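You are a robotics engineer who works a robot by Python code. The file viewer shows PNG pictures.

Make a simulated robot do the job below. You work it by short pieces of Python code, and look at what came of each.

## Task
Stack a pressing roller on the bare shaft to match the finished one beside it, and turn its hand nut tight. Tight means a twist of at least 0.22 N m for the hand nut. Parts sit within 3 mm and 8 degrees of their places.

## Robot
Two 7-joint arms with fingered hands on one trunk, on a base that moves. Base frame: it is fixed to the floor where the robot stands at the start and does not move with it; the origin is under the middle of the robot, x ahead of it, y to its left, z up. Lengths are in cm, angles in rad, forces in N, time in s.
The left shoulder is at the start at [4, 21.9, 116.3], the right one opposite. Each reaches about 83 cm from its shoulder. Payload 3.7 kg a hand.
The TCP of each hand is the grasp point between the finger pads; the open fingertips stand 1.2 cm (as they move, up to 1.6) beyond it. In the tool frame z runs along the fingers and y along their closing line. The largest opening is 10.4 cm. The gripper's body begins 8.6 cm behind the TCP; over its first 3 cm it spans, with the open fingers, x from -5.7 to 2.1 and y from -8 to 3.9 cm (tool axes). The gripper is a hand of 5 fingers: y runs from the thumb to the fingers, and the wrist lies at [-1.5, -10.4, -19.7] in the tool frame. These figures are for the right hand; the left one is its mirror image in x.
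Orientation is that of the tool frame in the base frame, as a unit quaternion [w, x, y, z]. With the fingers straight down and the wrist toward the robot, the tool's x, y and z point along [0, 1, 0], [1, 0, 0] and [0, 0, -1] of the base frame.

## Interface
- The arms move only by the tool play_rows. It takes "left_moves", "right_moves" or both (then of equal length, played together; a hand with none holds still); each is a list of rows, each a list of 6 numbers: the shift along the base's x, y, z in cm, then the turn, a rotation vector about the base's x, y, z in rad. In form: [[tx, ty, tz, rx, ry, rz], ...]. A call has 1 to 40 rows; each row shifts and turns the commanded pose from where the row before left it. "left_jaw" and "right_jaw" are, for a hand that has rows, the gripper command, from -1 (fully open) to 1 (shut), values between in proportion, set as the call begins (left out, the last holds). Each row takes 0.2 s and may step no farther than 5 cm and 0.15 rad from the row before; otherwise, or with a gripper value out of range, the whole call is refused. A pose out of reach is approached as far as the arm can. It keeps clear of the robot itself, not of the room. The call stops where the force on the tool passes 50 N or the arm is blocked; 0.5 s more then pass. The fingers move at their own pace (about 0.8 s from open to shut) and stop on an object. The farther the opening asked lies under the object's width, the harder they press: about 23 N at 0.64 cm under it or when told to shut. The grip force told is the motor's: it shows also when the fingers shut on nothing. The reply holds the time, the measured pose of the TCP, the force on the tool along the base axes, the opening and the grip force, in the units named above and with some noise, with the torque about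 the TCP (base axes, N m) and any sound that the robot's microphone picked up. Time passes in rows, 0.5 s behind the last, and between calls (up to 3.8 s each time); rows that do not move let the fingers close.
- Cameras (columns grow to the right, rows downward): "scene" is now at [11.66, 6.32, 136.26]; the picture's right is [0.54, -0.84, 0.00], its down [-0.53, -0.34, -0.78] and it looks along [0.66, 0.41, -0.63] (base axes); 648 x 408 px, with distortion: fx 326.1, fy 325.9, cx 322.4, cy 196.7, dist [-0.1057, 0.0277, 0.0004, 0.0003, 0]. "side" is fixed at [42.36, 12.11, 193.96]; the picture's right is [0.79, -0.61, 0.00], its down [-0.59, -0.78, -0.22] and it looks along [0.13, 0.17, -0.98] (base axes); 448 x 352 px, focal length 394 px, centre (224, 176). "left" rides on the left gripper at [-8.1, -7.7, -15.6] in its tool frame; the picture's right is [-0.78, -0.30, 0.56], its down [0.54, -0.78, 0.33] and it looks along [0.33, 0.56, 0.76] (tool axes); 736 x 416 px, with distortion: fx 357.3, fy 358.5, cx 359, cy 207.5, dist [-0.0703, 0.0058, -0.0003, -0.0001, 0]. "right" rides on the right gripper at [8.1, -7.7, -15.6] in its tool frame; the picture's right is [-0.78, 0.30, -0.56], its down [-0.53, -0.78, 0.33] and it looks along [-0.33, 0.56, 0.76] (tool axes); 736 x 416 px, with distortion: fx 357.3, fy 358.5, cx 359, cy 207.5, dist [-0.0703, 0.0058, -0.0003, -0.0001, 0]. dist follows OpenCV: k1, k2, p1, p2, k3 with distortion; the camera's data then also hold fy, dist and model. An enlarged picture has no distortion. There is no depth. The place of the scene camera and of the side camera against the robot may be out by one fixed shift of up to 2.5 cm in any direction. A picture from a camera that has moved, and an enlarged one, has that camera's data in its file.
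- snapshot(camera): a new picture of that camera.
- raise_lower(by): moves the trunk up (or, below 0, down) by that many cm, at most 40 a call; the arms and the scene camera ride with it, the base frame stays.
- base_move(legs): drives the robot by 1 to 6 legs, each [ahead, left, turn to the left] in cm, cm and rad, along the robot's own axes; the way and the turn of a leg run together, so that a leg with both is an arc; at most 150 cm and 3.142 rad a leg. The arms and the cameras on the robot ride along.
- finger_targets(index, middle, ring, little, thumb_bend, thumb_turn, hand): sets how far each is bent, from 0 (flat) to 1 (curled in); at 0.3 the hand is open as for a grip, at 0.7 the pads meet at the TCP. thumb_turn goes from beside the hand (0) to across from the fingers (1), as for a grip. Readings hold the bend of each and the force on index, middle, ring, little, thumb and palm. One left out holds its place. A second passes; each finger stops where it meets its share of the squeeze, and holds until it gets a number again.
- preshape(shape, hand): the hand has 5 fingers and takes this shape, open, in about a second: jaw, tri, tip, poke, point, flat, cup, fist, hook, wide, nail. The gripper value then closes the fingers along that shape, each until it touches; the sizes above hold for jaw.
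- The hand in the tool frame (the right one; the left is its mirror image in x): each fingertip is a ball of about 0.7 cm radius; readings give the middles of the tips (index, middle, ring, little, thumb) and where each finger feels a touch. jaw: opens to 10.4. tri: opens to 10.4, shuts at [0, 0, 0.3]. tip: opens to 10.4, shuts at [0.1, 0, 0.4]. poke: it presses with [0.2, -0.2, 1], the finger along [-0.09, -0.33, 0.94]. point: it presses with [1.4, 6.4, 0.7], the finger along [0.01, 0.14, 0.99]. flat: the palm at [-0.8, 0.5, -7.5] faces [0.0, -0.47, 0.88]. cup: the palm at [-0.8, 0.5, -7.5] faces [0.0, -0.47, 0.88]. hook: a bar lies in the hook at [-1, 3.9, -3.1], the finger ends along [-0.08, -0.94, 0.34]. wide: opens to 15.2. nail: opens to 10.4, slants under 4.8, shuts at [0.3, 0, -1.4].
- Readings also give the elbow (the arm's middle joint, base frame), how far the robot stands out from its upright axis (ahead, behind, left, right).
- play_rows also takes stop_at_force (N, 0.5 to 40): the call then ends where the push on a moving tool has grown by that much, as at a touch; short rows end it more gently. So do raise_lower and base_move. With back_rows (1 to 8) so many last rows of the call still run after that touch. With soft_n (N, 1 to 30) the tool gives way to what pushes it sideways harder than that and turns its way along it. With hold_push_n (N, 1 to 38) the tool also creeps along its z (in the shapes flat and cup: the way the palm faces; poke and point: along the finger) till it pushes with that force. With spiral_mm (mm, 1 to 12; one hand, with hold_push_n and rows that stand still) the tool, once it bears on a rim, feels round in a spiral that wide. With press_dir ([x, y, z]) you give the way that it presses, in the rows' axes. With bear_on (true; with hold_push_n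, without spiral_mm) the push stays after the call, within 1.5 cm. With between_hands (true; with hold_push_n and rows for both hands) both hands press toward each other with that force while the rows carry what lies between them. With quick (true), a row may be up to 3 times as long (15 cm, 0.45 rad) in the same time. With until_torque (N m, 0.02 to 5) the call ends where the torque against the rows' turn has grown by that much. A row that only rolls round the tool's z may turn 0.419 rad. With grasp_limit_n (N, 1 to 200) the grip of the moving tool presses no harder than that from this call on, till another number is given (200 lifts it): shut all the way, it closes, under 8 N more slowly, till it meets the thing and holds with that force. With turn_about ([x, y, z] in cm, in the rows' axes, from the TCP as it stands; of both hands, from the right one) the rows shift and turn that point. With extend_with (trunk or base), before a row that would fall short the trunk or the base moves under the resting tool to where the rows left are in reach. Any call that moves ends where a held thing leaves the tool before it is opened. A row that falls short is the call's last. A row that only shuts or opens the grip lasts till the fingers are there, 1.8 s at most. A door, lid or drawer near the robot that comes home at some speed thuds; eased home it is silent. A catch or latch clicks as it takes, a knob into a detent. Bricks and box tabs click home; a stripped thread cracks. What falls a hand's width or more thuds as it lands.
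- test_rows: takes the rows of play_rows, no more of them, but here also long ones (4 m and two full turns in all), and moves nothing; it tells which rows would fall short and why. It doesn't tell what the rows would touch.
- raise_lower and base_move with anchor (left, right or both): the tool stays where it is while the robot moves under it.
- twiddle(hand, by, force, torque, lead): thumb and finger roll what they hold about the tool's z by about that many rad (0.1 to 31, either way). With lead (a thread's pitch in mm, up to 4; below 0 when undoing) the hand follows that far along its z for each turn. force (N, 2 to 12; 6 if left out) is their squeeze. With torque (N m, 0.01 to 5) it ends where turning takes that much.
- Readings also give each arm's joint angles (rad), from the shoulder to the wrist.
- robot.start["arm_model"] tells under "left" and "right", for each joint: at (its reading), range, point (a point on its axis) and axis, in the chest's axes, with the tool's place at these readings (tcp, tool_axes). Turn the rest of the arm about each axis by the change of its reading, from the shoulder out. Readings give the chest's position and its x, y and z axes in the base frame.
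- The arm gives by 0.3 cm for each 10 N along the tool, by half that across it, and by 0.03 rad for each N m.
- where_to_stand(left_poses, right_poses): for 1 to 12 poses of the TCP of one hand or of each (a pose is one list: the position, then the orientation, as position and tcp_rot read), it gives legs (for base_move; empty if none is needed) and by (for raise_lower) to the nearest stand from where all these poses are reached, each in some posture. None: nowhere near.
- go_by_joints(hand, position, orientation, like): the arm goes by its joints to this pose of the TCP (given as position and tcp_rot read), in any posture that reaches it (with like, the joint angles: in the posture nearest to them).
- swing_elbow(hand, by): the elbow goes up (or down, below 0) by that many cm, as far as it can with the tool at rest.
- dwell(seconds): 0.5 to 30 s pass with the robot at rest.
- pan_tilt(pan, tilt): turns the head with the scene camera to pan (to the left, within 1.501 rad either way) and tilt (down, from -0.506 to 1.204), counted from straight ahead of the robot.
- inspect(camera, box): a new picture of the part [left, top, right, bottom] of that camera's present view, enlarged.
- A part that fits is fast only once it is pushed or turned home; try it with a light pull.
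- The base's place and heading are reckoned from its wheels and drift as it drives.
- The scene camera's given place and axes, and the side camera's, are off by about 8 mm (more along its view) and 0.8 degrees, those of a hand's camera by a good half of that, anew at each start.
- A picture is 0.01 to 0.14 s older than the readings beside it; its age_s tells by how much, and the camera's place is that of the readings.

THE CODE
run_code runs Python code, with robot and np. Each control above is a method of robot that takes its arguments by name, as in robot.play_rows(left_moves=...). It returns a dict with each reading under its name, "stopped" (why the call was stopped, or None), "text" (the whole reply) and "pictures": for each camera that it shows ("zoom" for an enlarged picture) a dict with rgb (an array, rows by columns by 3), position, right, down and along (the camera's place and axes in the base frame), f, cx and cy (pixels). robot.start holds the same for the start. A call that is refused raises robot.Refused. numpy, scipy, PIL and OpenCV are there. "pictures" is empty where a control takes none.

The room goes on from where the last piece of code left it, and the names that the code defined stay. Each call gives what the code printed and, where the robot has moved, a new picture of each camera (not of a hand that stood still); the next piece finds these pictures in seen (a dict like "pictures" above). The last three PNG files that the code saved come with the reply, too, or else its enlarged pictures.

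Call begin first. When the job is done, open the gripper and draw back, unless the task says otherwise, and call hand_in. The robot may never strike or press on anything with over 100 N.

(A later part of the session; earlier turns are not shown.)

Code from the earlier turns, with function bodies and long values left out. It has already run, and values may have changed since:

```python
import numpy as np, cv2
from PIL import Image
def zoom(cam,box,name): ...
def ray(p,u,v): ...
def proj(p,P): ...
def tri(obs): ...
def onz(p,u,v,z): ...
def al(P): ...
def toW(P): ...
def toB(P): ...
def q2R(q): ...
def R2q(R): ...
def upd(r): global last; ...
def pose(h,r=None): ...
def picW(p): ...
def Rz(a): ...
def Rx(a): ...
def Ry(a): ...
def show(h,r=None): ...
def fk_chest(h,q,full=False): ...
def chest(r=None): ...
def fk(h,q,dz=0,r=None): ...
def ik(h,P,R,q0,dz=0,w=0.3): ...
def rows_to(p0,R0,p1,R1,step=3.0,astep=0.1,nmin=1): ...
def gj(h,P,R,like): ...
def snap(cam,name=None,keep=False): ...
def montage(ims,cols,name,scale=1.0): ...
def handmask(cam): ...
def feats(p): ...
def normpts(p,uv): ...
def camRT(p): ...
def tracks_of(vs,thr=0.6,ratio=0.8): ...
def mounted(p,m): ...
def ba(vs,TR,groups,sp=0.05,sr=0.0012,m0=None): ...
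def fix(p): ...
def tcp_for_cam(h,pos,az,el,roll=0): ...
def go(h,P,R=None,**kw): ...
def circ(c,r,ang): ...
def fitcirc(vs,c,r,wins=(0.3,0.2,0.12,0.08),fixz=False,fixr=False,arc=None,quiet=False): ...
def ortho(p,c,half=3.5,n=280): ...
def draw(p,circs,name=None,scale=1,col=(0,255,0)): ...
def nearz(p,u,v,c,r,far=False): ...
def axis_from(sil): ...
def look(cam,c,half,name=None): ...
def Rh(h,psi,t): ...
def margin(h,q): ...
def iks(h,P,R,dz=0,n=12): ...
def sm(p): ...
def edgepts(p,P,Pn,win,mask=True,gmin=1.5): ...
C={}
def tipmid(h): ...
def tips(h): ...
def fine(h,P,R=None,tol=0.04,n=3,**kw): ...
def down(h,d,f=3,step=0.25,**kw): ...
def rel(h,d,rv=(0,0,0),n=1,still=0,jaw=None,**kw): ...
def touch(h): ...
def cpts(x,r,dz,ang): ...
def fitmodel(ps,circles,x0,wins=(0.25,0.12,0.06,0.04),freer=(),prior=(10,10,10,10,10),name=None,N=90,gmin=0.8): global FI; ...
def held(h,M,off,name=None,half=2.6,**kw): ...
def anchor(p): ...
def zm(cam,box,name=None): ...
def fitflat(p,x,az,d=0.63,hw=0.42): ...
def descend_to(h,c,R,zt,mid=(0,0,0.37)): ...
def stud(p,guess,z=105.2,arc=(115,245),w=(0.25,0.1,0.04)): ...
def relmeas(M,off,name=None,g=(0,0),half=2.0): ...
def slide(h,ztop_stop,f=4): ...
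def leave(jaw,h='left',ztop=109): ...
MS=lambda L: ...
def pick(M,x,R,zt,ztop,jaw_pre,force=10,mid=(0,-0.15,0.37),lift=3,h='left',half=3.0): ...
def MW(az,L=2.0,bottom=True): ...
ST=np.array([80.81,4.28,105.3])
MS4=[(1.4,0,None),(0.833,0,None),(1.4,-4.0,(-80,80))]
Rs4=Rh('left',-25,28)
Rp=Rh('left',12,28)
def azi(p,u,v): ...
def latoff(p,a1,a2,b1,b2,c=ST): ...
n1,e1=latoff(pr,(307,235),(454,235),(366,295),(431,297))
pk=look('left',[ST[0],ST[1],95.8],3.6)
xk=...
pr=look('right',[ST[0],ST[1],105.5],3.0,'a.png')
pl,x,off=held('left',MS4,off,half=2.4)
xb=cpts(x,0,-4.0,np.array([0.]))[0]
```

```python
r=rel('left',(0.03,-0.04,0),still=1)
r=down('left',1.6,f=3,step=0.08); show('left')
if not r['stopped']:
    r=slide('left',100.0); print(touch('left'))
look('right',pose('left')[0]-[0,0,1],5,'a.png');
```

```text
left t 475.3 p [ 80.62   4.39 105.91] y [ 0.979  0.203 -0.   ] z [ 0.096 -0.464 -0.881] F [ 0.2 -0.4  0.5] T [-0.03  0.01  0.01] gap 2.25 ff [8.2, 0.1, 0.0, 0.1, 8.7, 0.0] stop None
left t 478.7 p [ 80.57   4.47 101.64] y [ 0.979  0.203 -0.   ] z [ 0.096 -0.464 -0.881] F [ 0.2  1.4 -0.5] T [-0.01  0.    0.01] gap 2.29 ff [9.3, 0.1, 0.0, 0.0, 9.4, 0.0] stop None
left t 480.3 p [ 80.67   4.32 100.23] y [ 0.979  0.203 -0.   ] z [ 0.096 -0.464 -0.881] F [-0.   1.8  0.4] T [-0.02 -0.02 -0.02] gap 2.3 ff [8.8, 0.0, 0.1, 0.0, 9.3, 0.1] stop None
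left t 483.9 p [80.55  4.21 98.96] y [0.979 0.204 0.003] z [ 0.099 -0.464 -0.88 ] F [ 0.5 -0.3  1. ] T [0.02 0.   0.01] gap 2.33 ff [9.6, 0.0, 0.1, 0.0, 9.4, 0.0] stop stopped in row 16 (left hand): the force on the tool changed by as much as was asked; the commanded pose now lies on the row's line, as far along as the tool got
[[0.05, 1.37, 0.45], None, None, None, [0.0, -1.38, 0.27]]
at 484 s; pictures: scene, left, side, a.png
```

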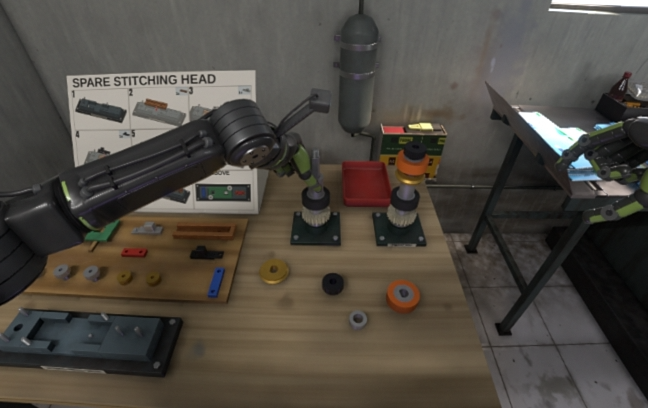

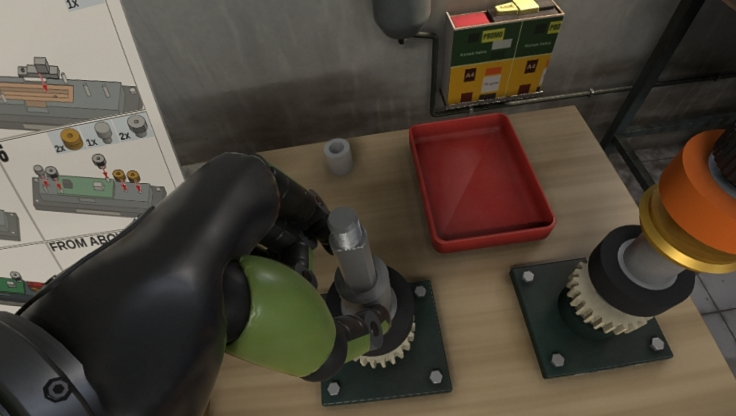

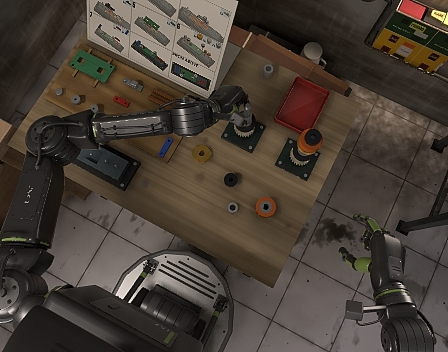

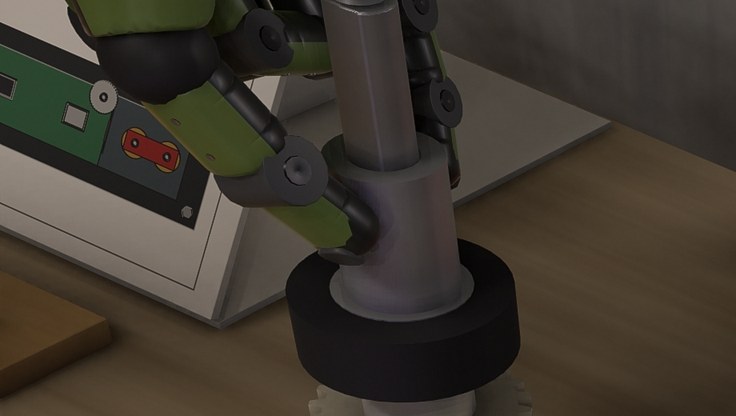

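```python
leave(0.0)
k=C['brass']; Rb=Rh('left',-76,20)
r=go('left',(70,13,110),Rh('left',-10,20),jaw=-0.42)
r=go('left',(69.7,12,108),Rb)
r=go('left',np.array([k[0],k[1],90.0])-Rb@[0,0,0.37],Rb,step=1.5,still=2,stop_at_force=8); show('left'); print(toW(r['left_elbow']),r['left_joint angles'])
pg=look('left',k[:3],3.3)
x=fitmodel([pg],[(2.4,0,None),(0.833,0,(83+55,83+305,'abs'))],[k[0],k[1],87.15],wins=(0.25,0.1,0.05),freer=(0,),prior=(10,10,1e-4,1e-4,1e-4),name='a.png'); az=fitflat(pg,x,83)
look('right',[72,10,92],9,'b.png');
```

```text
left t 485.7 p [80.6   4.29 98.98] y [ 0.979  0.203 -0.   ] z [ 0.096 -0.464 -0.881] F [ 0.4  0.7 -0.8] T [-0.02 -0.    0.03] gap 5.24 ff [0.0, 0.0, 0.0, 0.0, 0.0, 0.1] stop None
left t 488.7 p [ 80.66   4.63 108.93] y [ 0.979  0.203 -0.   ] z [ 0.096 -0.464 -0.881] F [-1.5  0.1 -0.1] T [-0.    0.02 -0.04] gap 5.24 ff [0.0, 0.1, 0.0, 0.1, 0.0, 0.0] stop None
left t 500.6 p [70.04 11.74 90.11] y [ 0.24  -0.971  0.003] z [-0.33  -0.085 -0.94 ] F [-1.1 -0.6  0. ] T [ 0.01 -0.    0.  ] gap 7.3 ff [0.1, 0.0, 0.0, 0.1, 0.0, 0.1] stop None
[ 49.325  38.243 106.58 ] [1.192, 0.492, -1.129, 1.152, 1.836, -1.384, -0.677]
  c [69.645 11.673 87.15 ] tilt [-0.  0.] r [2.388] inl 141 / 152
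  flat az 83.63 d 0.634 n 30 med 0.0008
at 501 s; pictures: scene, left, side, a.png, b.png
```

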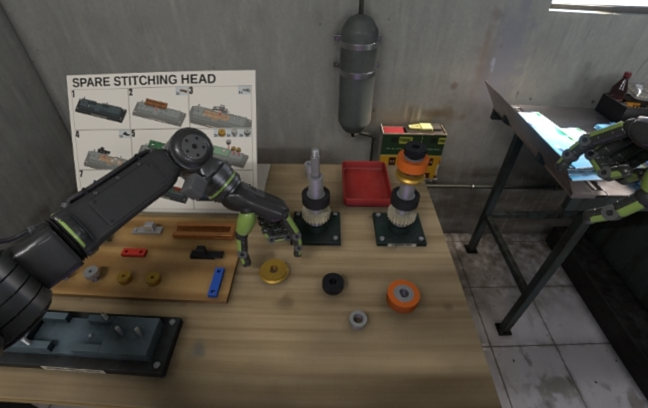

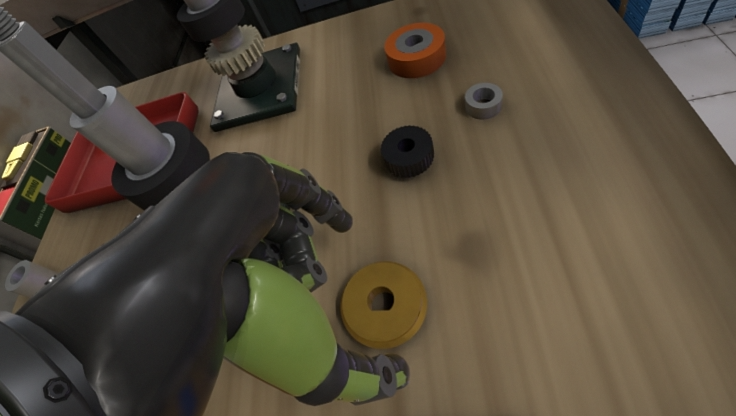

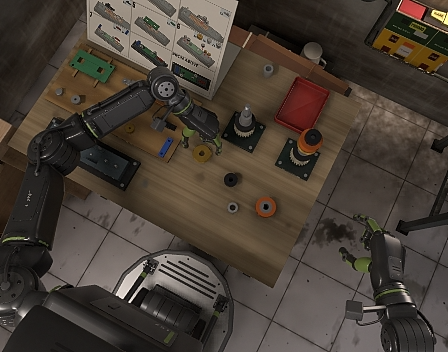

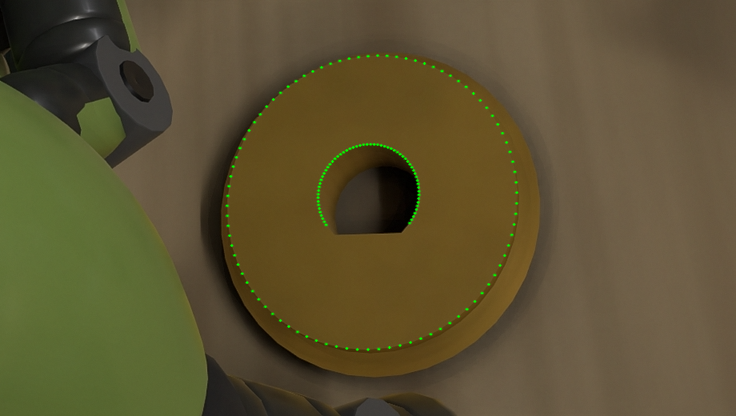

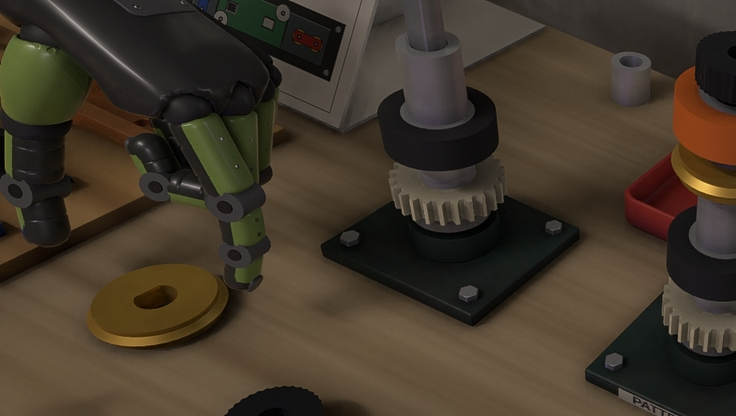

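```python
r=descend_to('left',x,Rb,87.15,(0,-0.05,0.37))
r=rel('left',(0,0,0),jaw=-0.22,still=2)
pg=look('left',np.r_[x[:2],87.15],3.3); MBR=lambda az:[(2.39,0,None),(0.833,0,(az+55,az+305,'abs'))]
xx=fitmodel([pg],MBR(83),np.r_[x[:2],87.15],wins=(0.25,0.1,0.05),prior=(10,10,1e-4,1e-4,1e-4))
P,Rr=pose('left'); d=xx[:2]-(P+Rr@np.array([0,-0.05,0.37]))[:2]; print(d)
r=rel('left',(d[0],d[1],0),still=1)
r=down('left',0.8,f=2.0,step=0.06); show('left'); print(tips('left')[[0,4]],touch('left'))
r=rel('left',(0,0,0),jaw=1,still=7,grasp_limit_n=8); show('left'); print(r['left_fingertips'],touch('left'))
look('right',pose('left')[0],4,'a.png')
r=rel('left',(0,0,1.0),n=5,still=2); show('left'); print(r['left_fingertips'],touch('left'))
look('right',pose('left')[0],4,'b.png')
pl,x,off=held('left',MBR(83)+[(0.833,-1.2,(135,225))],np.array([-0.05,0,0.05]),'c.png',half=3.2); print(off); az=fitflat(pl,x,83)
```

```text
left t 502.4 p [69.63 11.54 87.82] y [ 0.24  -0.971  0.003] z [-0.33  -0.085 -0.94 ] F [-0.4 -0.5 -0.7] T [-0.03  0.01 -0.03] gap 7.3 ff [0.0, 0.0, 0.1, 0.0, 0.0, 0.0] stop None
[[70.578  7.231 87.418]
 [68.491 15.894 87.521]] None
  c [69.705 11.633 87.15 ] tilt [-0. -0.] r [] inl 135 / 148
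[0.203 0.065]
left t 507.6 p [69.78 11.73 87.33] y [ 0.242 -0.97   0.   ] z [-0.331 -0.083 -0.94 ] F [0.4 0.4 0.5] T [-0.02 -0.   -0.01] gap 6.48 ff [0.1, 0.0, 0.0, 0.0, 0.4, 0.1] stop stopped in row 12 (left hand): the force on the tool changed by as much as was asked; the commanded pose now lies on the row's line, as far along as the tool got
[[70.493  8.02  86.893]
 [68.727 15.556 87.044]] [None, None, None, None, [0.47, -4.31, 1.17]]
left t 509.6 p [69.76 11.71 87.33] y [ 0.242 -0.97   0.   ] z [-0.331 -0.083 -0.94 ] F [0.6 0.3 1.7] T [0.04 0.01 0.01] gap 4.53 ff [7.7, 0.1, 0.0, 0.0, 8.7, 0.0] stop None
[[0.04, 2.78, 0.39], [0.8, -0.44, -5.58], [2.52, -0.77, -6.42], [3.56, -0.69, -6.91], [0.04, -3.24, 0.3]] [[0.21, 2.43, 0.39], None, None, None, [0.01, -2.76, 0.4]]
left t 511.1 p [69.84 11.67 88.19] y [ 0.242 -0.97   0.   ] z [-0.331 -0.083 -0.94 ] F [-0.4  0.4 -2.8] T [-0.03  0.    0.04] gap 4.49 ff [7.4, 0.0, 0.0, 0.0, 7.3, 0.0] stop None
[[0.04, 2.78, 0.39], [0.97, -0.35, -5.87], [2.55, -0.48, -6.58], [3.77, -0.55, -7.2], [0.04, -3.24, 0.3]] [[0.08, 2.38, 0.35], None, None, None, [0.02, -2.73, 0.3]]
  c [69.746 11.714 88.116] tilt [-0.06 -0.78] r [] inl 163 / 171
[-0.052 -0.062  0.097]
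  flat az 84.14 d 0.634 n 30 med 0.0001
at 511 s; pictures: scene, left, side, a.png, b.png, c.png
```

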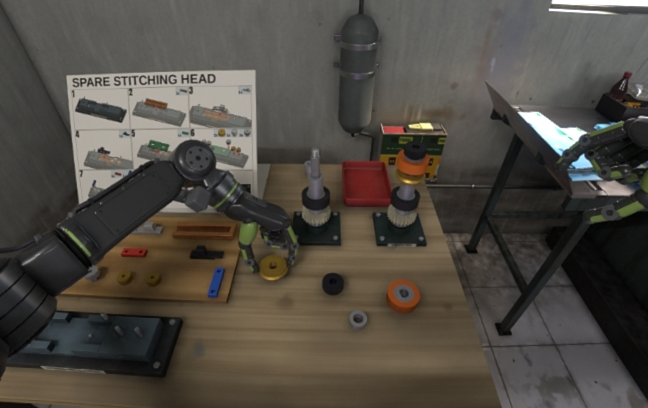

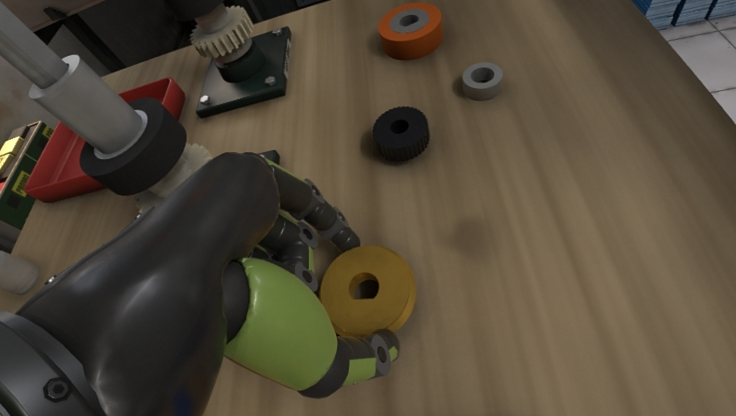

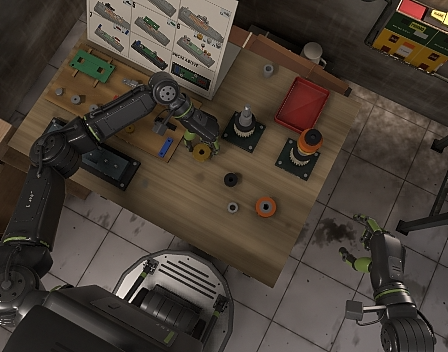

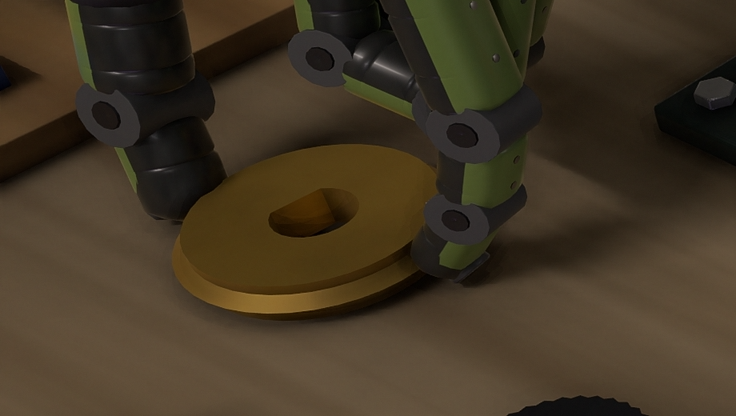

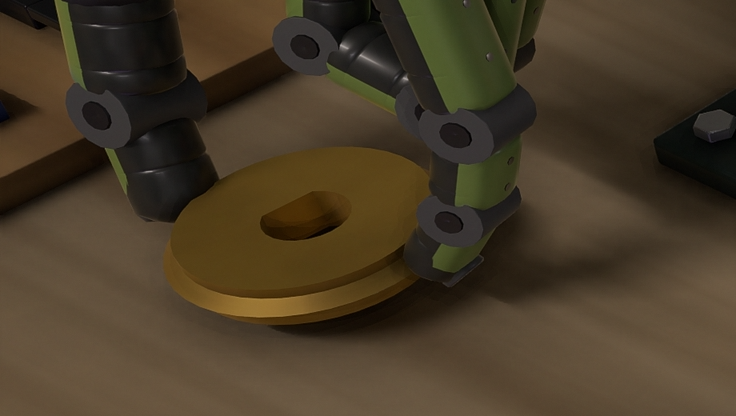

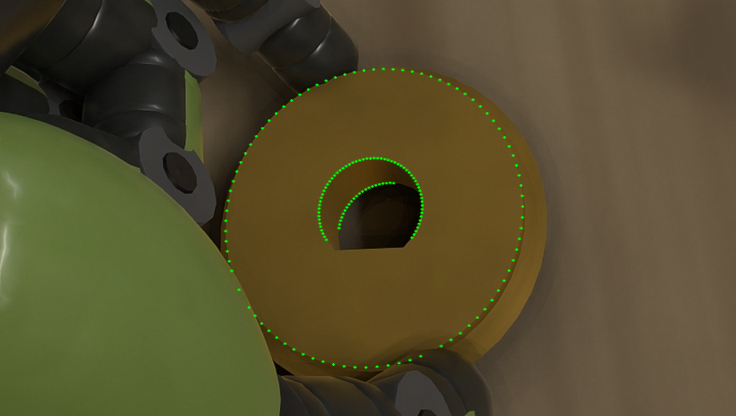

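```python
r=rel('left',(0,0,0),jaw=1,still=4,grasp_limit_n=12); show('left')
pl,x,off=held('left',MBR(83)+[(0.833,-1.2,(135,225))],off,half=3.2); print(off)
upd(robot.dwell(seconds=6)); show('left')
pl,x,off=held('left',MBR(83)+[(0.833,-1.2,(135,225))],off,'c.png',half=3.2); print(off); az=fitflat(pl,x,84)
```

```text
left t 512.2 p [69.84 11.69 88.17] y [ 0.242 -0.97   0.   ] z [-0.331 -0.083 -0.94 ] F [ 0.4  0.  -1.3] T [ 0.   -0.04  0.01] gap 4.34 ff [11.4, 0.0, 0.0, 0.0, 11.3, 0.0] stop None
  c [69.741 11.675 88.081] tilt [ 0.66 -0.46] r [] inl 160 / 170
[-0.059 -0.011  0.116]
left t 518.2 p [69.84 11.68 88.17] y [ 0.242 -0.97   0.   ] z [-0.331 -0.083 -0.94 ] F [ 0.3  0.8 -1.9] T [0.02 0.01 0.  ] gap 4.34 ff [11.2, 0.1, 0.0, 0.0, 11.3, 0.0] stop None
  c [69.75  11.671 88.081] tilt [ 0.68 -0.46] r [] inl 161 / 170
[-0.059 -0.011  0.117]
  flat az 84.58 d 0.635 n 30 med 0.0001
at 518 s; pictures: scene, side, c.png
```

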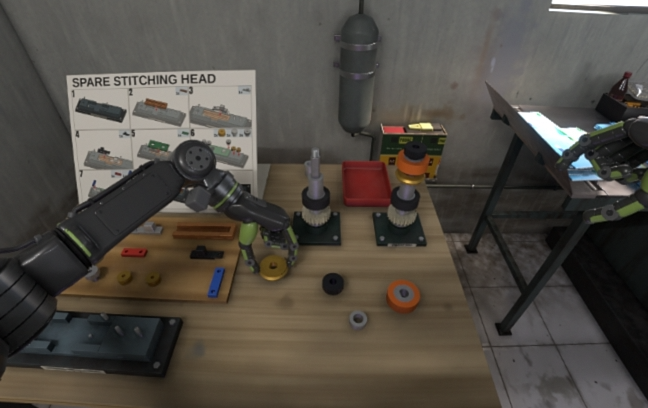

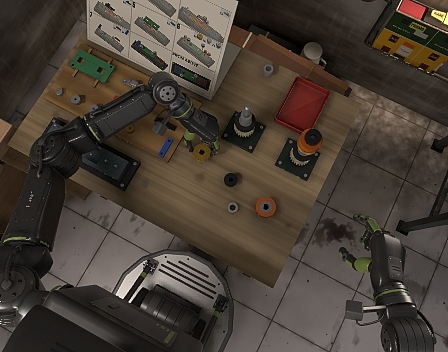

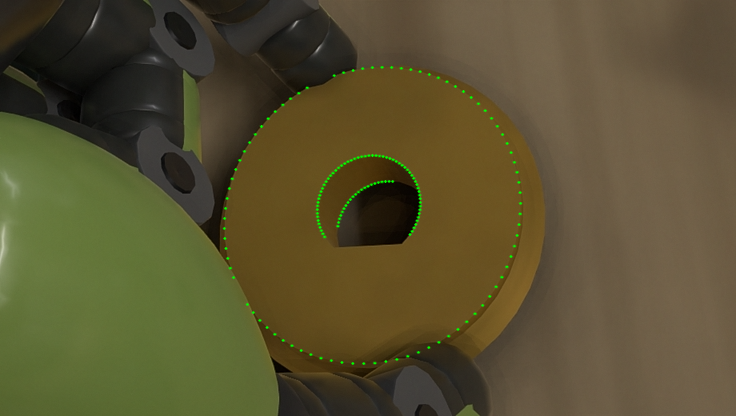

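```python
psi0=np.degrees(np.arctan2(pose('left')[1][1,1],pose('left')[1][0,1])); Rp=Rh('left',psi0+179-az,20); print(psi0+179-az)
r=go('left',(68,10,93),Rb,step=1)
r=go('left',(68,9,95),Rp,step=1,astep=0.06); show('left')
r=go('left',(71,7,108.5),Rp,step=1.2)
r=go('left',np.r_[ST[:2],108.2]-Rp@off,Rp,step=1.2,still=1)
r=go('left',np.r_[ST[:2]-[0.08,0],105.3+0.35+1.2]-Rp@off,Rp,step=0.6,still=2); show('left')
MB2=lambda az:MBR(az)+[(0.833,-1.2,(135,225))]
pl,x,off=held('left',MB2(179),off,half=2.7); print(off); az=fitflat(pl,x,179)
xs=stud(pl,ST,arc=(125,235),w=(0.25,0.1,0.04)); d=xs[:2]-x[:2]; print(d); Image.fromarray(FI[0]).save('a.png')
```

```text
18.41028938870457
left t 525.9 p [68.17  8.99 95.37] y [ 0.948  0.318 -0.002] z [ 0.107 -0.323 -0.94 ] F [-0.  -0.1 -1.3] T [ 0.    0.01 -0.03] gap 4.28 ff [11.7, 0.0, 0.0, 0.1, 11.8, 0.0] stop None
left t 532.1 p [ 80.6    4.58 106.88] y [0.949 0.316 0.001] z [ 0.109 -0.324 -0.94 ] F [-0.1  0.4 -2.4] T [-0.02 -0.    0.01] gap 4.28 ff [11.6, 0.0, 0.0, 0.0, 11.6, 0.0] stop None
  c [ 80.606   4.495 106.747] tilt [0.92 0.51] r [] inl 156 / 173
[-0.027 -0.024  0.151]
  flat az 179.55 d 0.640 n 30 med 0.0004
  c [ 80.706   4.288 105.2  ] tilt [ 0. -0.] r [] inl 42 / 48
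[ 0.1   -0.206]
at 532 s; pictures: scene, left, side, a.png
```

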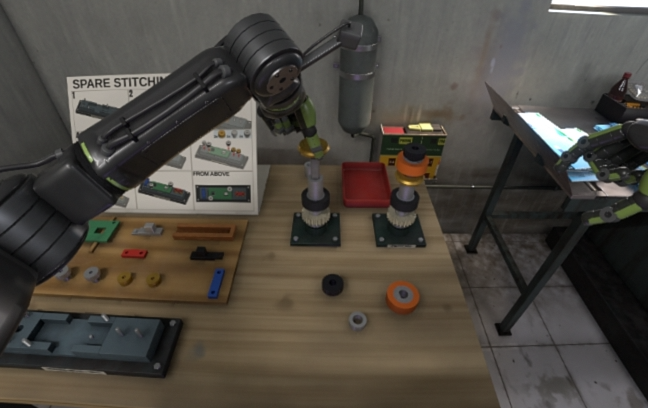

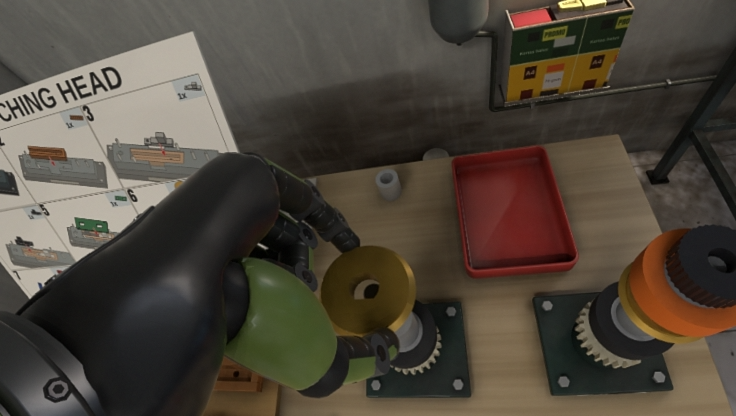

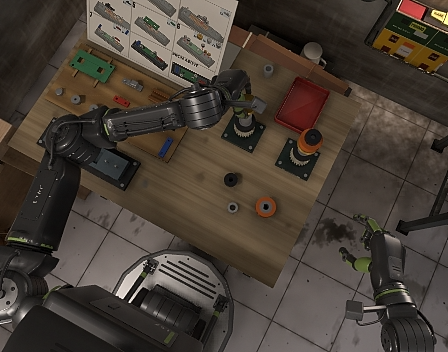

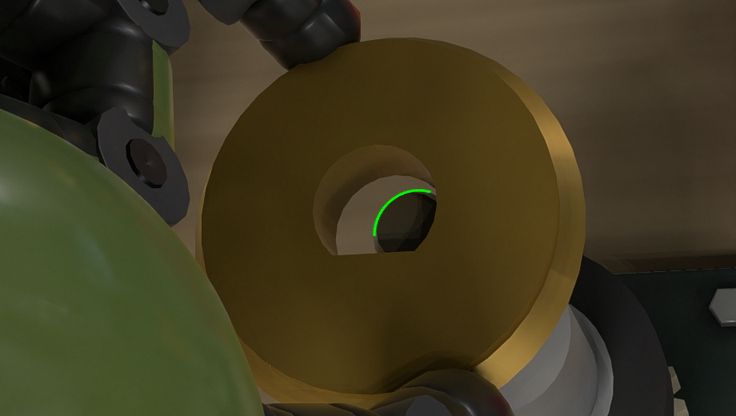

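```python
r=rel('left',(d[0]-0.1,d[1],0),rv=(-0.6,0,-0.4),still=2); show('left')
d,x,pl=relmeas(MBR(179),off,'a.png',g=(0.1,0),half=2.7)
if np.linalg.norm(d-[0.1,0])<0.12:
    r=down('left',1.15,f=3,step=0.1); show('left')
    d,x,pl=relmeas(MBR(179),off,'b.png',g=(0.08,0),half=2.7)
```

```text
left t 532.8 p [ 80.71   4.49 106.99] y [ 0.951  0.309 -0.003] z [ 0.104 -0.332 -0.937] F [-0.4  0.4 -1.3] T [ 0.04  0.02 -0.03] gap 4.28 ff [11.6, 0.0, 0.1, 0.0, 11.6, 0.0] stop None
  c [ 80.711   4.415 106.851] tilt [0. 0.] r [] inl 133 / 151
  c [ 80.8     4.412 105.2  ] tilt [ 0. -0.] r [] inl 46 / 57
  stud-hole [ 0.088 -0.003]
left t 535.5 p [ 80.66   4.36 105.74] y [ 0.951  0.309 -0.003] z [ 0.104 -0.332 -0.937] F [ 0.   0.5 -2.1] T [-0.    0.01  0.  ] gap 4.28 ff [11.6, 0.0, 0.0, 0.0, 11.6, 0.1] stop None
  c [ 80.659   4.285 105.601] tilt [0. 0.] r [] inl 132 / 147
  c [ 80.668   4.327 105.2  ] tilt [ 0. -0.] r [] inl 42 / 57
  stud-hole [0.01  0.042]
at 536 s; pictures: scene, left, side, a.png, b.png
```

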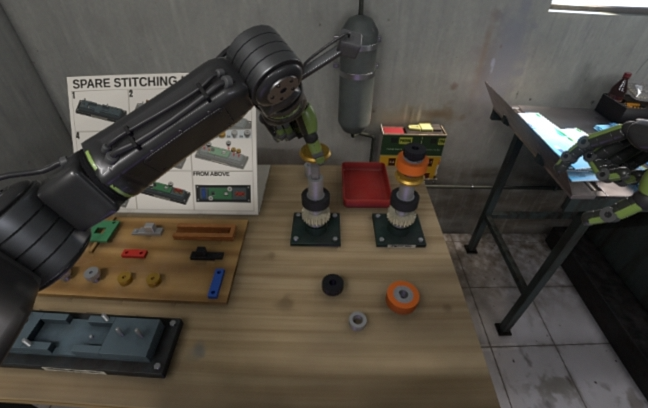

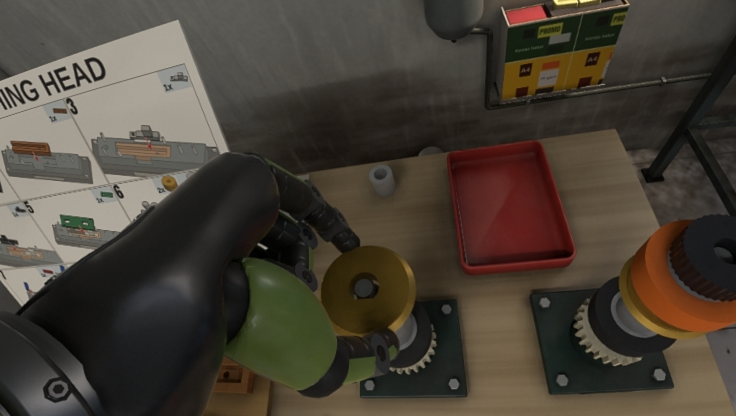

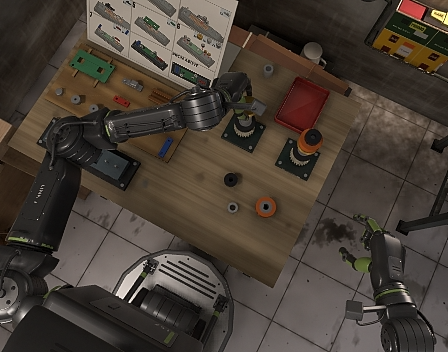

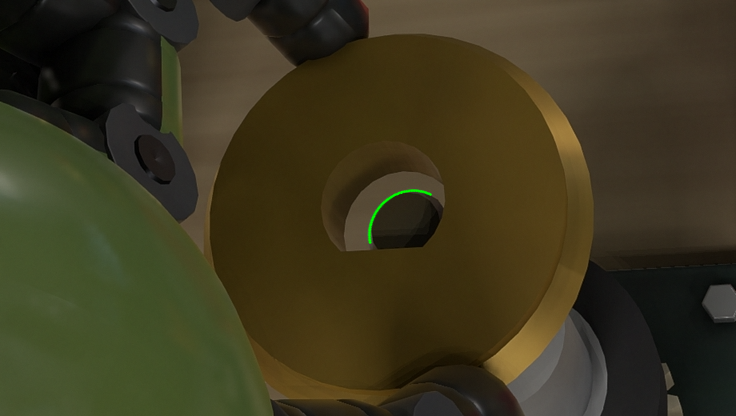

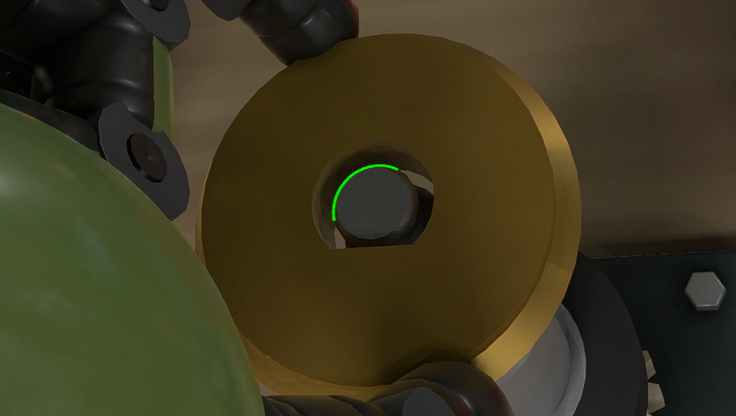

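```python
r=rel('left',(0.04,0.03,0),still=1)
r=down('left',1.4,f=3.5,step=0.08); show('left')
if not r['stopped']:
    r=slide('left',102.2,f=4); print(touch('left'))
look('right',pose('left')[0],5,'a.png');
```

```text
left t 539.9 p [ 80.7    4.36 104.49] y [ 0.951  0.309 -0.003] z [ 0.104 -0.332 -0.937] F [-0.5 -0.1 -2. ] T [0.03 0.02 0.02] gap 4.27 ff [11.9, 0.0, 0.0, 0.1, 11.8, 0.0] stop None
left t 542.0 p [ 80.68   4.33 101.94] y [ 0.951  0.31  -0.005] z [ 0.106 -0.339 -0.935] F [ 1.2 -0.6 -1.5] T [ 0.02  0.02 -0.03] gap 4.27 ff [12.4, 0.1, 0.1, 0.0, 11.5, 0.1] stop None
left t 545.3 p [ 80.6    4.3  101.12] y [ 0.951  0.308 -0.005] z [ 0.105 -0.339 -0.935] F [-0.6 -0.3 -0.6] T [-0.03 -0.02  0.02] gap 4.28 ff [12.4, 0.0, 0.0, 0.0, 11.9, 0.0] stop stopped in row 14 (left hand): the force on the tool changed by as much as was asked; the commanded pose now lies on the row's line, as far along as the tool got
[[0.18, 2.35, 0.48], None, None, None, [0.06, -2.66, 0.27]]
at 545 s; pictures: scene, left, side, a.png
```

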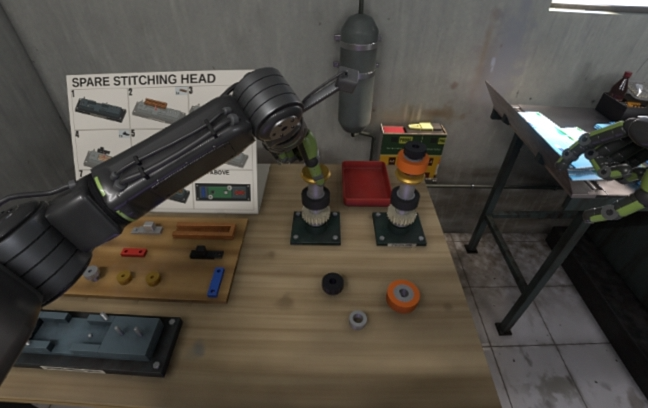

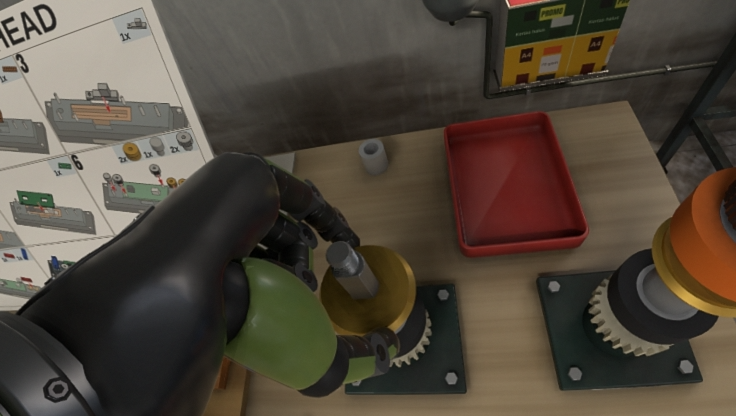

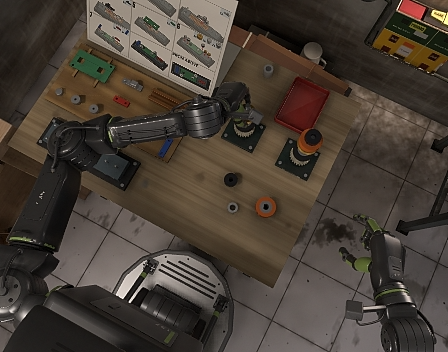

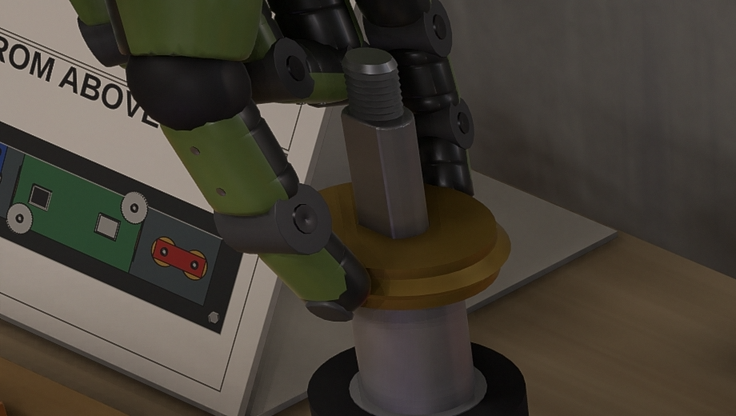

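```python
leave(-0.4)
k=C['s1']; R1=Rh('left',0,18)
r=go('left',(66,1,106),R1,jaw=0.1)
r=go('left',np.array([k[0],k[1],90.0])-R1@[0,0,0.37],R1,step=2,still=2); show('left'); print(toW(r['left_elbow']),r['left_joint angles'])
pg=look('left',k[:3],3.0); x=fitmodel([pg],MS(1.2),[k[0],k[1],87.15],wins=(0.3,0.15,0.05),prior=(10,10,1e-4,1e-4,1e-4))
r=descend_to('left',x,R1,87.2,(0,-0.05,0.37))
pg=look('left',k[:3],3.0); xx=fitmodel([pg],MS(1.2),np.r_[x[:2],87.15],wins=(0.25,0.1,0.05),prior=(10,10,1e-4,1e-4,1e-4))
P,Rr=pose('left'); d=xx[:2]-(P+Rr@np.array([0,0.0,0.37]))[:2]; print(d)
r=rel('left',(d[0],d[1],0),still=1,jaw=0.25)
r=down('left',0.8,f=2.0,step=0.06); show('left'); print(tips('left')[[0,4]],touch('left'))
look('right',pose('left')[0],5,'a.png');look('left',k[:3],3.0,'b.png');
```

```text
left t 547.1 p [ 80.61   4.29 101.1 ] y [ 0.951  0.309 -0.009] z [ 0.101 -0.34  -0.935] F [-0.1  0.4  0.3] T [-0.01  0.    0.03] gap 7.54 ff [0.0, 0.0, 0.1, 0.0, 0.0, 0.0] stop None
left t 549.8 p [ 80.74   4.94 109.12] y [ 0.951  0.31  -0.006] z [ 0.104 -0.338 -0.936] F [-0.   0.1 -0.1] T [-0.   -0.01  0.01] gap 7.53 ff [0.0, 0.0, 0.0, 0.1, 0.0, 0.0] stop None
left t 553.7 p [59.89 -2.7  90.14] y [ 1.    -0.001 -0.002] z [-0.002 -0.309 -0.951] F [-0.1  0.  -0.1] T [ 0.01 -0.   -0.01] gap 4.63 ff [0.0, 0.0, 0.0, 0.0, 0.0, 0.0] stop None
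[ 49.941  33.702 102.56 ] [1.093, 0.349, -1.381, 2.084, 0.515, -1.545, 1.682]
  c [59.924 -2.691 87.15 ] tilt [-0.  0.] r [] inl 177 / 180
left t 555.6 p [60.18 -2.6  87.37] y [ 1.    -0.001 -0.002] z [-0.002 -0.309 -0.951] F [ 0.4 -0.3  0.1] T [-0.01 -0.02 -0.02] gap 4.63 ff [0.1, 0.0, 0.0, 0.0, 0.1, 0.1] stop None
[[63.182 -2.612 87.001]
 [57.062 -2.65  87.037]] None
  c [60.079 -2.718 87.15 ] tilt [-0.  0.] r [] inl 175 / 178
[-0.103 -0.008]
left t 558.5 p [59.79 -2.71 87.24] y [ 1.    -0.003 -0.002] z [-0.002 -0.309 -0.951] F [0.5 0.3 1.5] T [-0.03  0.05 -0.04] gap 3.83 ff [0.0, 0.0, 0.0, 0.0, 1.9, 0.1] stop stopped in row 8 (left hand): the force on the tool changed by as much as was asked; the commanded pose now lies on the row's line, as far along as the tool got
[[62.454 -2.861 86.852]
 [57.084 -2.768 86.909]] [None, None, None, None, [0.53, -2.91, 1.2]]
at 558 s; pictures: scene, left, side, a.png, b.png
```

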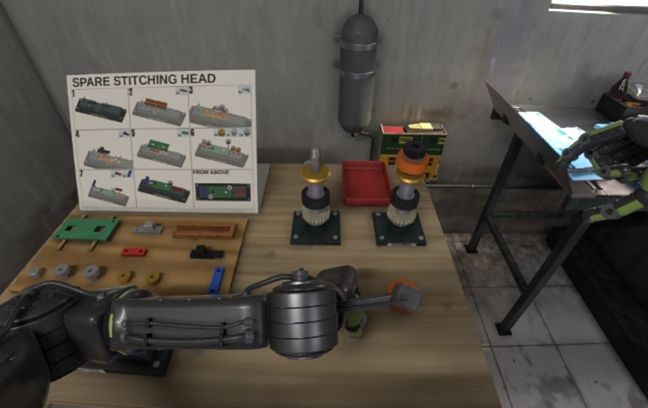

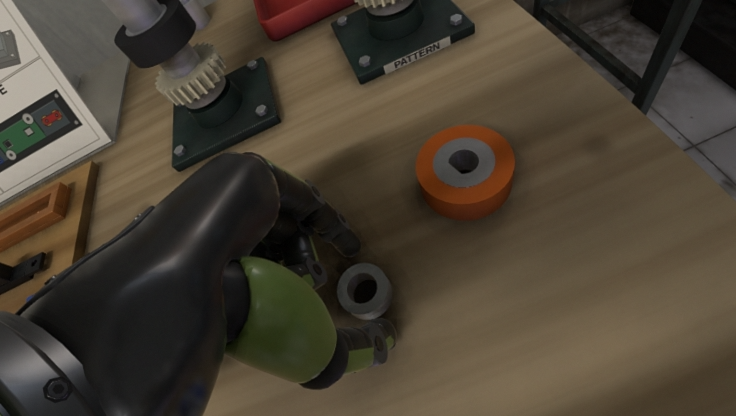

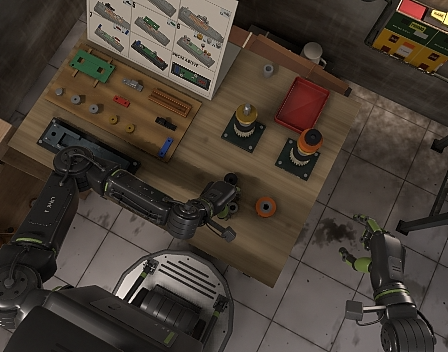

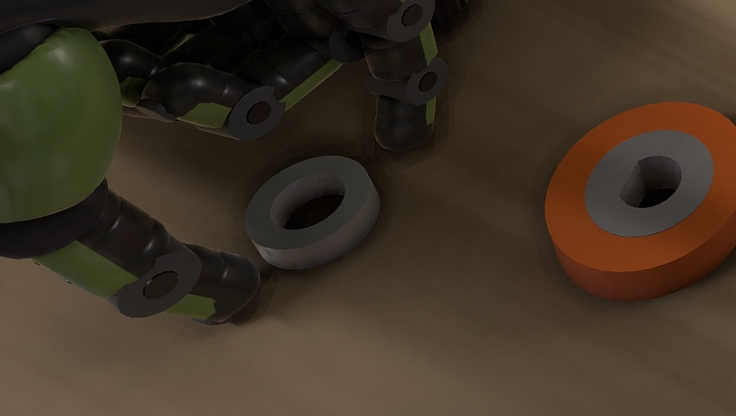

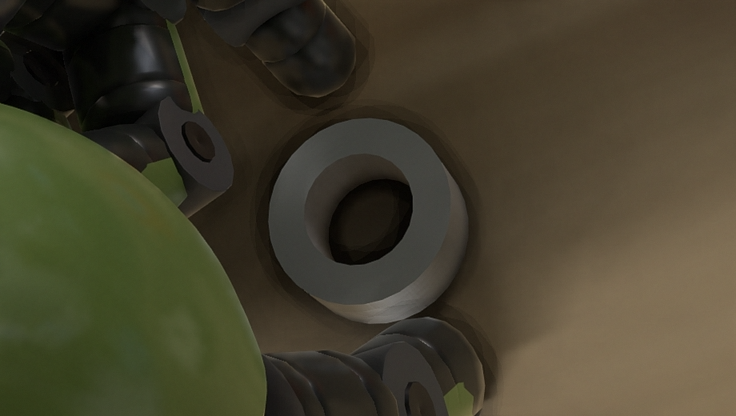

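```python
r=rel('left',(0,0,0.04),jaw=1,still=7,grasp_limit_n=9); show('left'); print(r['left_fingertips'],touch('left'))
r=rel('left',(0,0,2.0),n=5,still=2); show('left')
MS1=[(1.4,0,None),(0.833,0,None),(0.833,-1.2,(135,225))]
pl,x,off=held('left',MS1,np.array([-0.05,0.05,0.05]),'c.png',half=2.4); print(off)
Rp=Rh('left',10,18)
r=go('left',(66,1,104),R1,step=2.5)
r=go('left',(74,4,109),Rp,step=2)
r=go('left',np.r_[ST[:2],108.2]-Rp@off,Rp,step=1.5,still=1)
r=go('left',np.r_[ST[:2],105.3+0.35+1.2]-Rp@off,Rp,step=0.6,still=2); show('left')
pl,x,off=held('left',MS1,off,half=2.0); print(off)
xs=stud(pl,ST,arc=(125,235),w=(0.25,0.1,0.04)); d=xs[:2]-x[:2]; print(d); Image.fromarray(FI[0]).save('a.png')
```

```text
left t 561.0 p [59.79 -2.74 87.22] y [ 1.    -0.001 -0.002] z [-0.002 -0.309 -0.951] F [ 0.6 -0.4  2.5] T [ 0.03  0.02 -0.01] gap 2.16 ff [3.9, 0.1, 0.0, 0.0, 4.7, 0.0] stop None
[[-0.02, 1.9, 0.39], [0.84, -0.32, -5.61], [2.4, -0.51, -6.29], [3.56, -0.74, -6.83], [-0.12, -1.9, 0.32]] [[-0.04, 1.31, 0.38], None, None, None, [0.19, -1.39, 0.44]]
left t 562.5 p [59.75 -2.72 89.21] y [ 1.    -0.003 -0.002] z [-0.002 -0.309 -0.951] F [0.4 0.6 0.3] T [-0.02  0.03  0.01] gap 2.17 ff [3.6, 0.0, 0.0, 0.0, 3.7, 0.0] stop None
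  c [59.928 -2.65  89.057] tilt [-0.1   0.82] r [] inl 191 / 202
[0.112 0.182 0.124]
left t 568.7 p [ 80.65   4.   107.01] y [0.985 0.174 0.004] z [ 0.058 -0.306 -0.95 ] F [-0.2 -0.6  0.2] T [0.   0.01 0.  ] gap 2.27 ff [4.2, 0.1, 0.1, 0.1, 4.1, 0.0] stop None
  c [ 80.782   4.095 106.858] tilt [-0.37 -0.81] r [] inl 188 / 200
[0.115 0.148 0.123]
  c [ 80.801   4.229 105.2  ] tilt [ 0. -0.] r [] inl 33 / 48
[0.019 0.134]
at 569 s; pictures: scene, left, side, c.png, a.png
```

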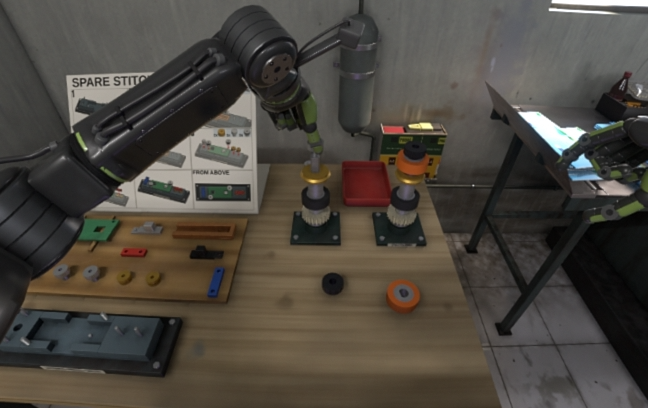

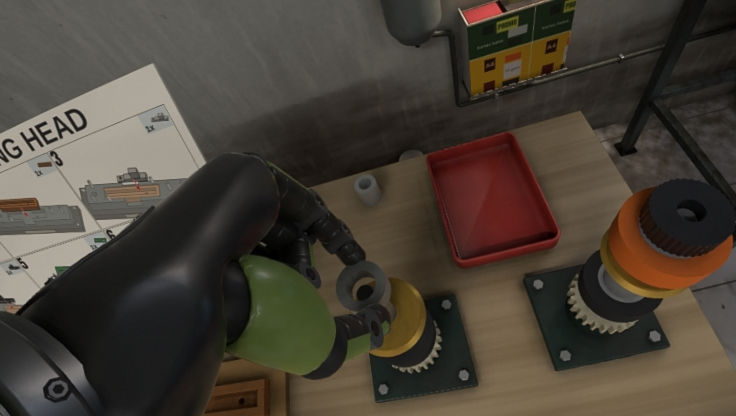

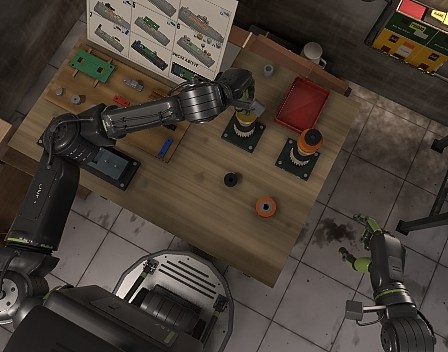

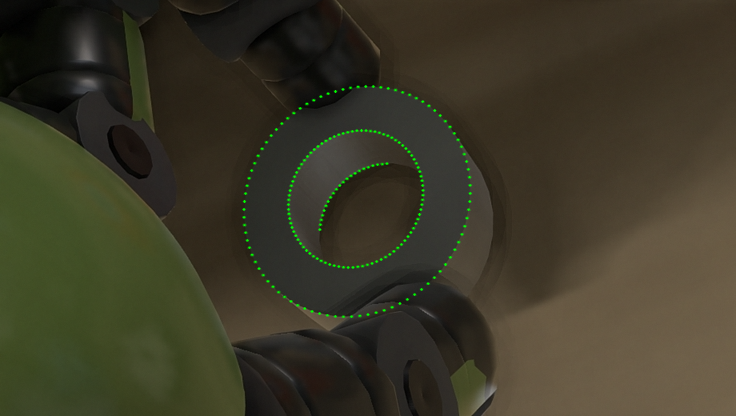

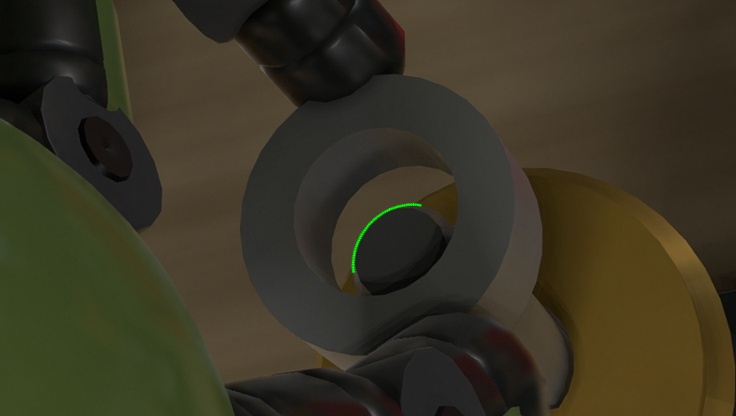

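```python
r=rel('left',(d[0],d[1],0),still=2)
r=down('left',1.2,f=2.5,step=0.1); show('left')
d,x,pl=relmeas(MS1[:2],off,'b.png')
if not r['stopped'] and np.linalg.norm(d)<0.2:
    r=rel('left',(d[0]*0.8,d[1]*0.8,0),still=1)
    r=down('left',1.4,f=2.5,step=0.08); show('left')
    if not r['stopped']:
        r=down('left',2.6,f=2.5,step=0.1); show('left'); print(touch('left'))
look('right',pose('left')[0],4,'a.png');
```

```text
left t 572.1 p [ 80.67   4.01 105.92] y [0.985 0.174 0.004] z [ 0.058 -0.306 -0.95 ] F [-0.5  0.7 -0.6] T [-0.01  0.03 -0.01] gap 2.27 ff [4.2, 0.0, 0.0, 0.0, 4.1, 0.1] stop None
  c [ 80.799   4.107 105.775] tilt [-0. -0.] r [] inl 161 / 178
  c [ 80.775   4.234 105.2  ] tilt [ 0. -0.] r [] inl 41 / 57
  stud-hole [-0.023  0.127]
left t 576.4 p [ 80.6    4.12 104.37] y [0.985 0.174 0.003] z [ 0.057 -0.304 -0.951] F [-0.2  0.4 -0.5] T [ 0.04 -0.04  0.  ] gap 2.26 ff [4.1, 0.1, 0.0, 0.0, 4.1, 0.0] stop None
left t 582.1 p [ 80.7    4.11 102.26] y [0.985 0.174 0.002] z [ 0.056 -0.307 -0.95 ] F [0.2 0.6 1.5] T [0.02 0.02 0.02] gap 2.0 ff [6.9, 0.1, 0.1, 0.1, 7.9, 0.0] stop stopped in row 26 (left hand): the force on the tool changed by as much as was asked; the commanded pose now lies on the row's line, as far along as the tool got
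[[-0.01, 1.36, 0.31], None, None, None, [0.06, -1.44, 0.42]]
at 582 s; pictures: scene, left, side, b.png, a.png
```

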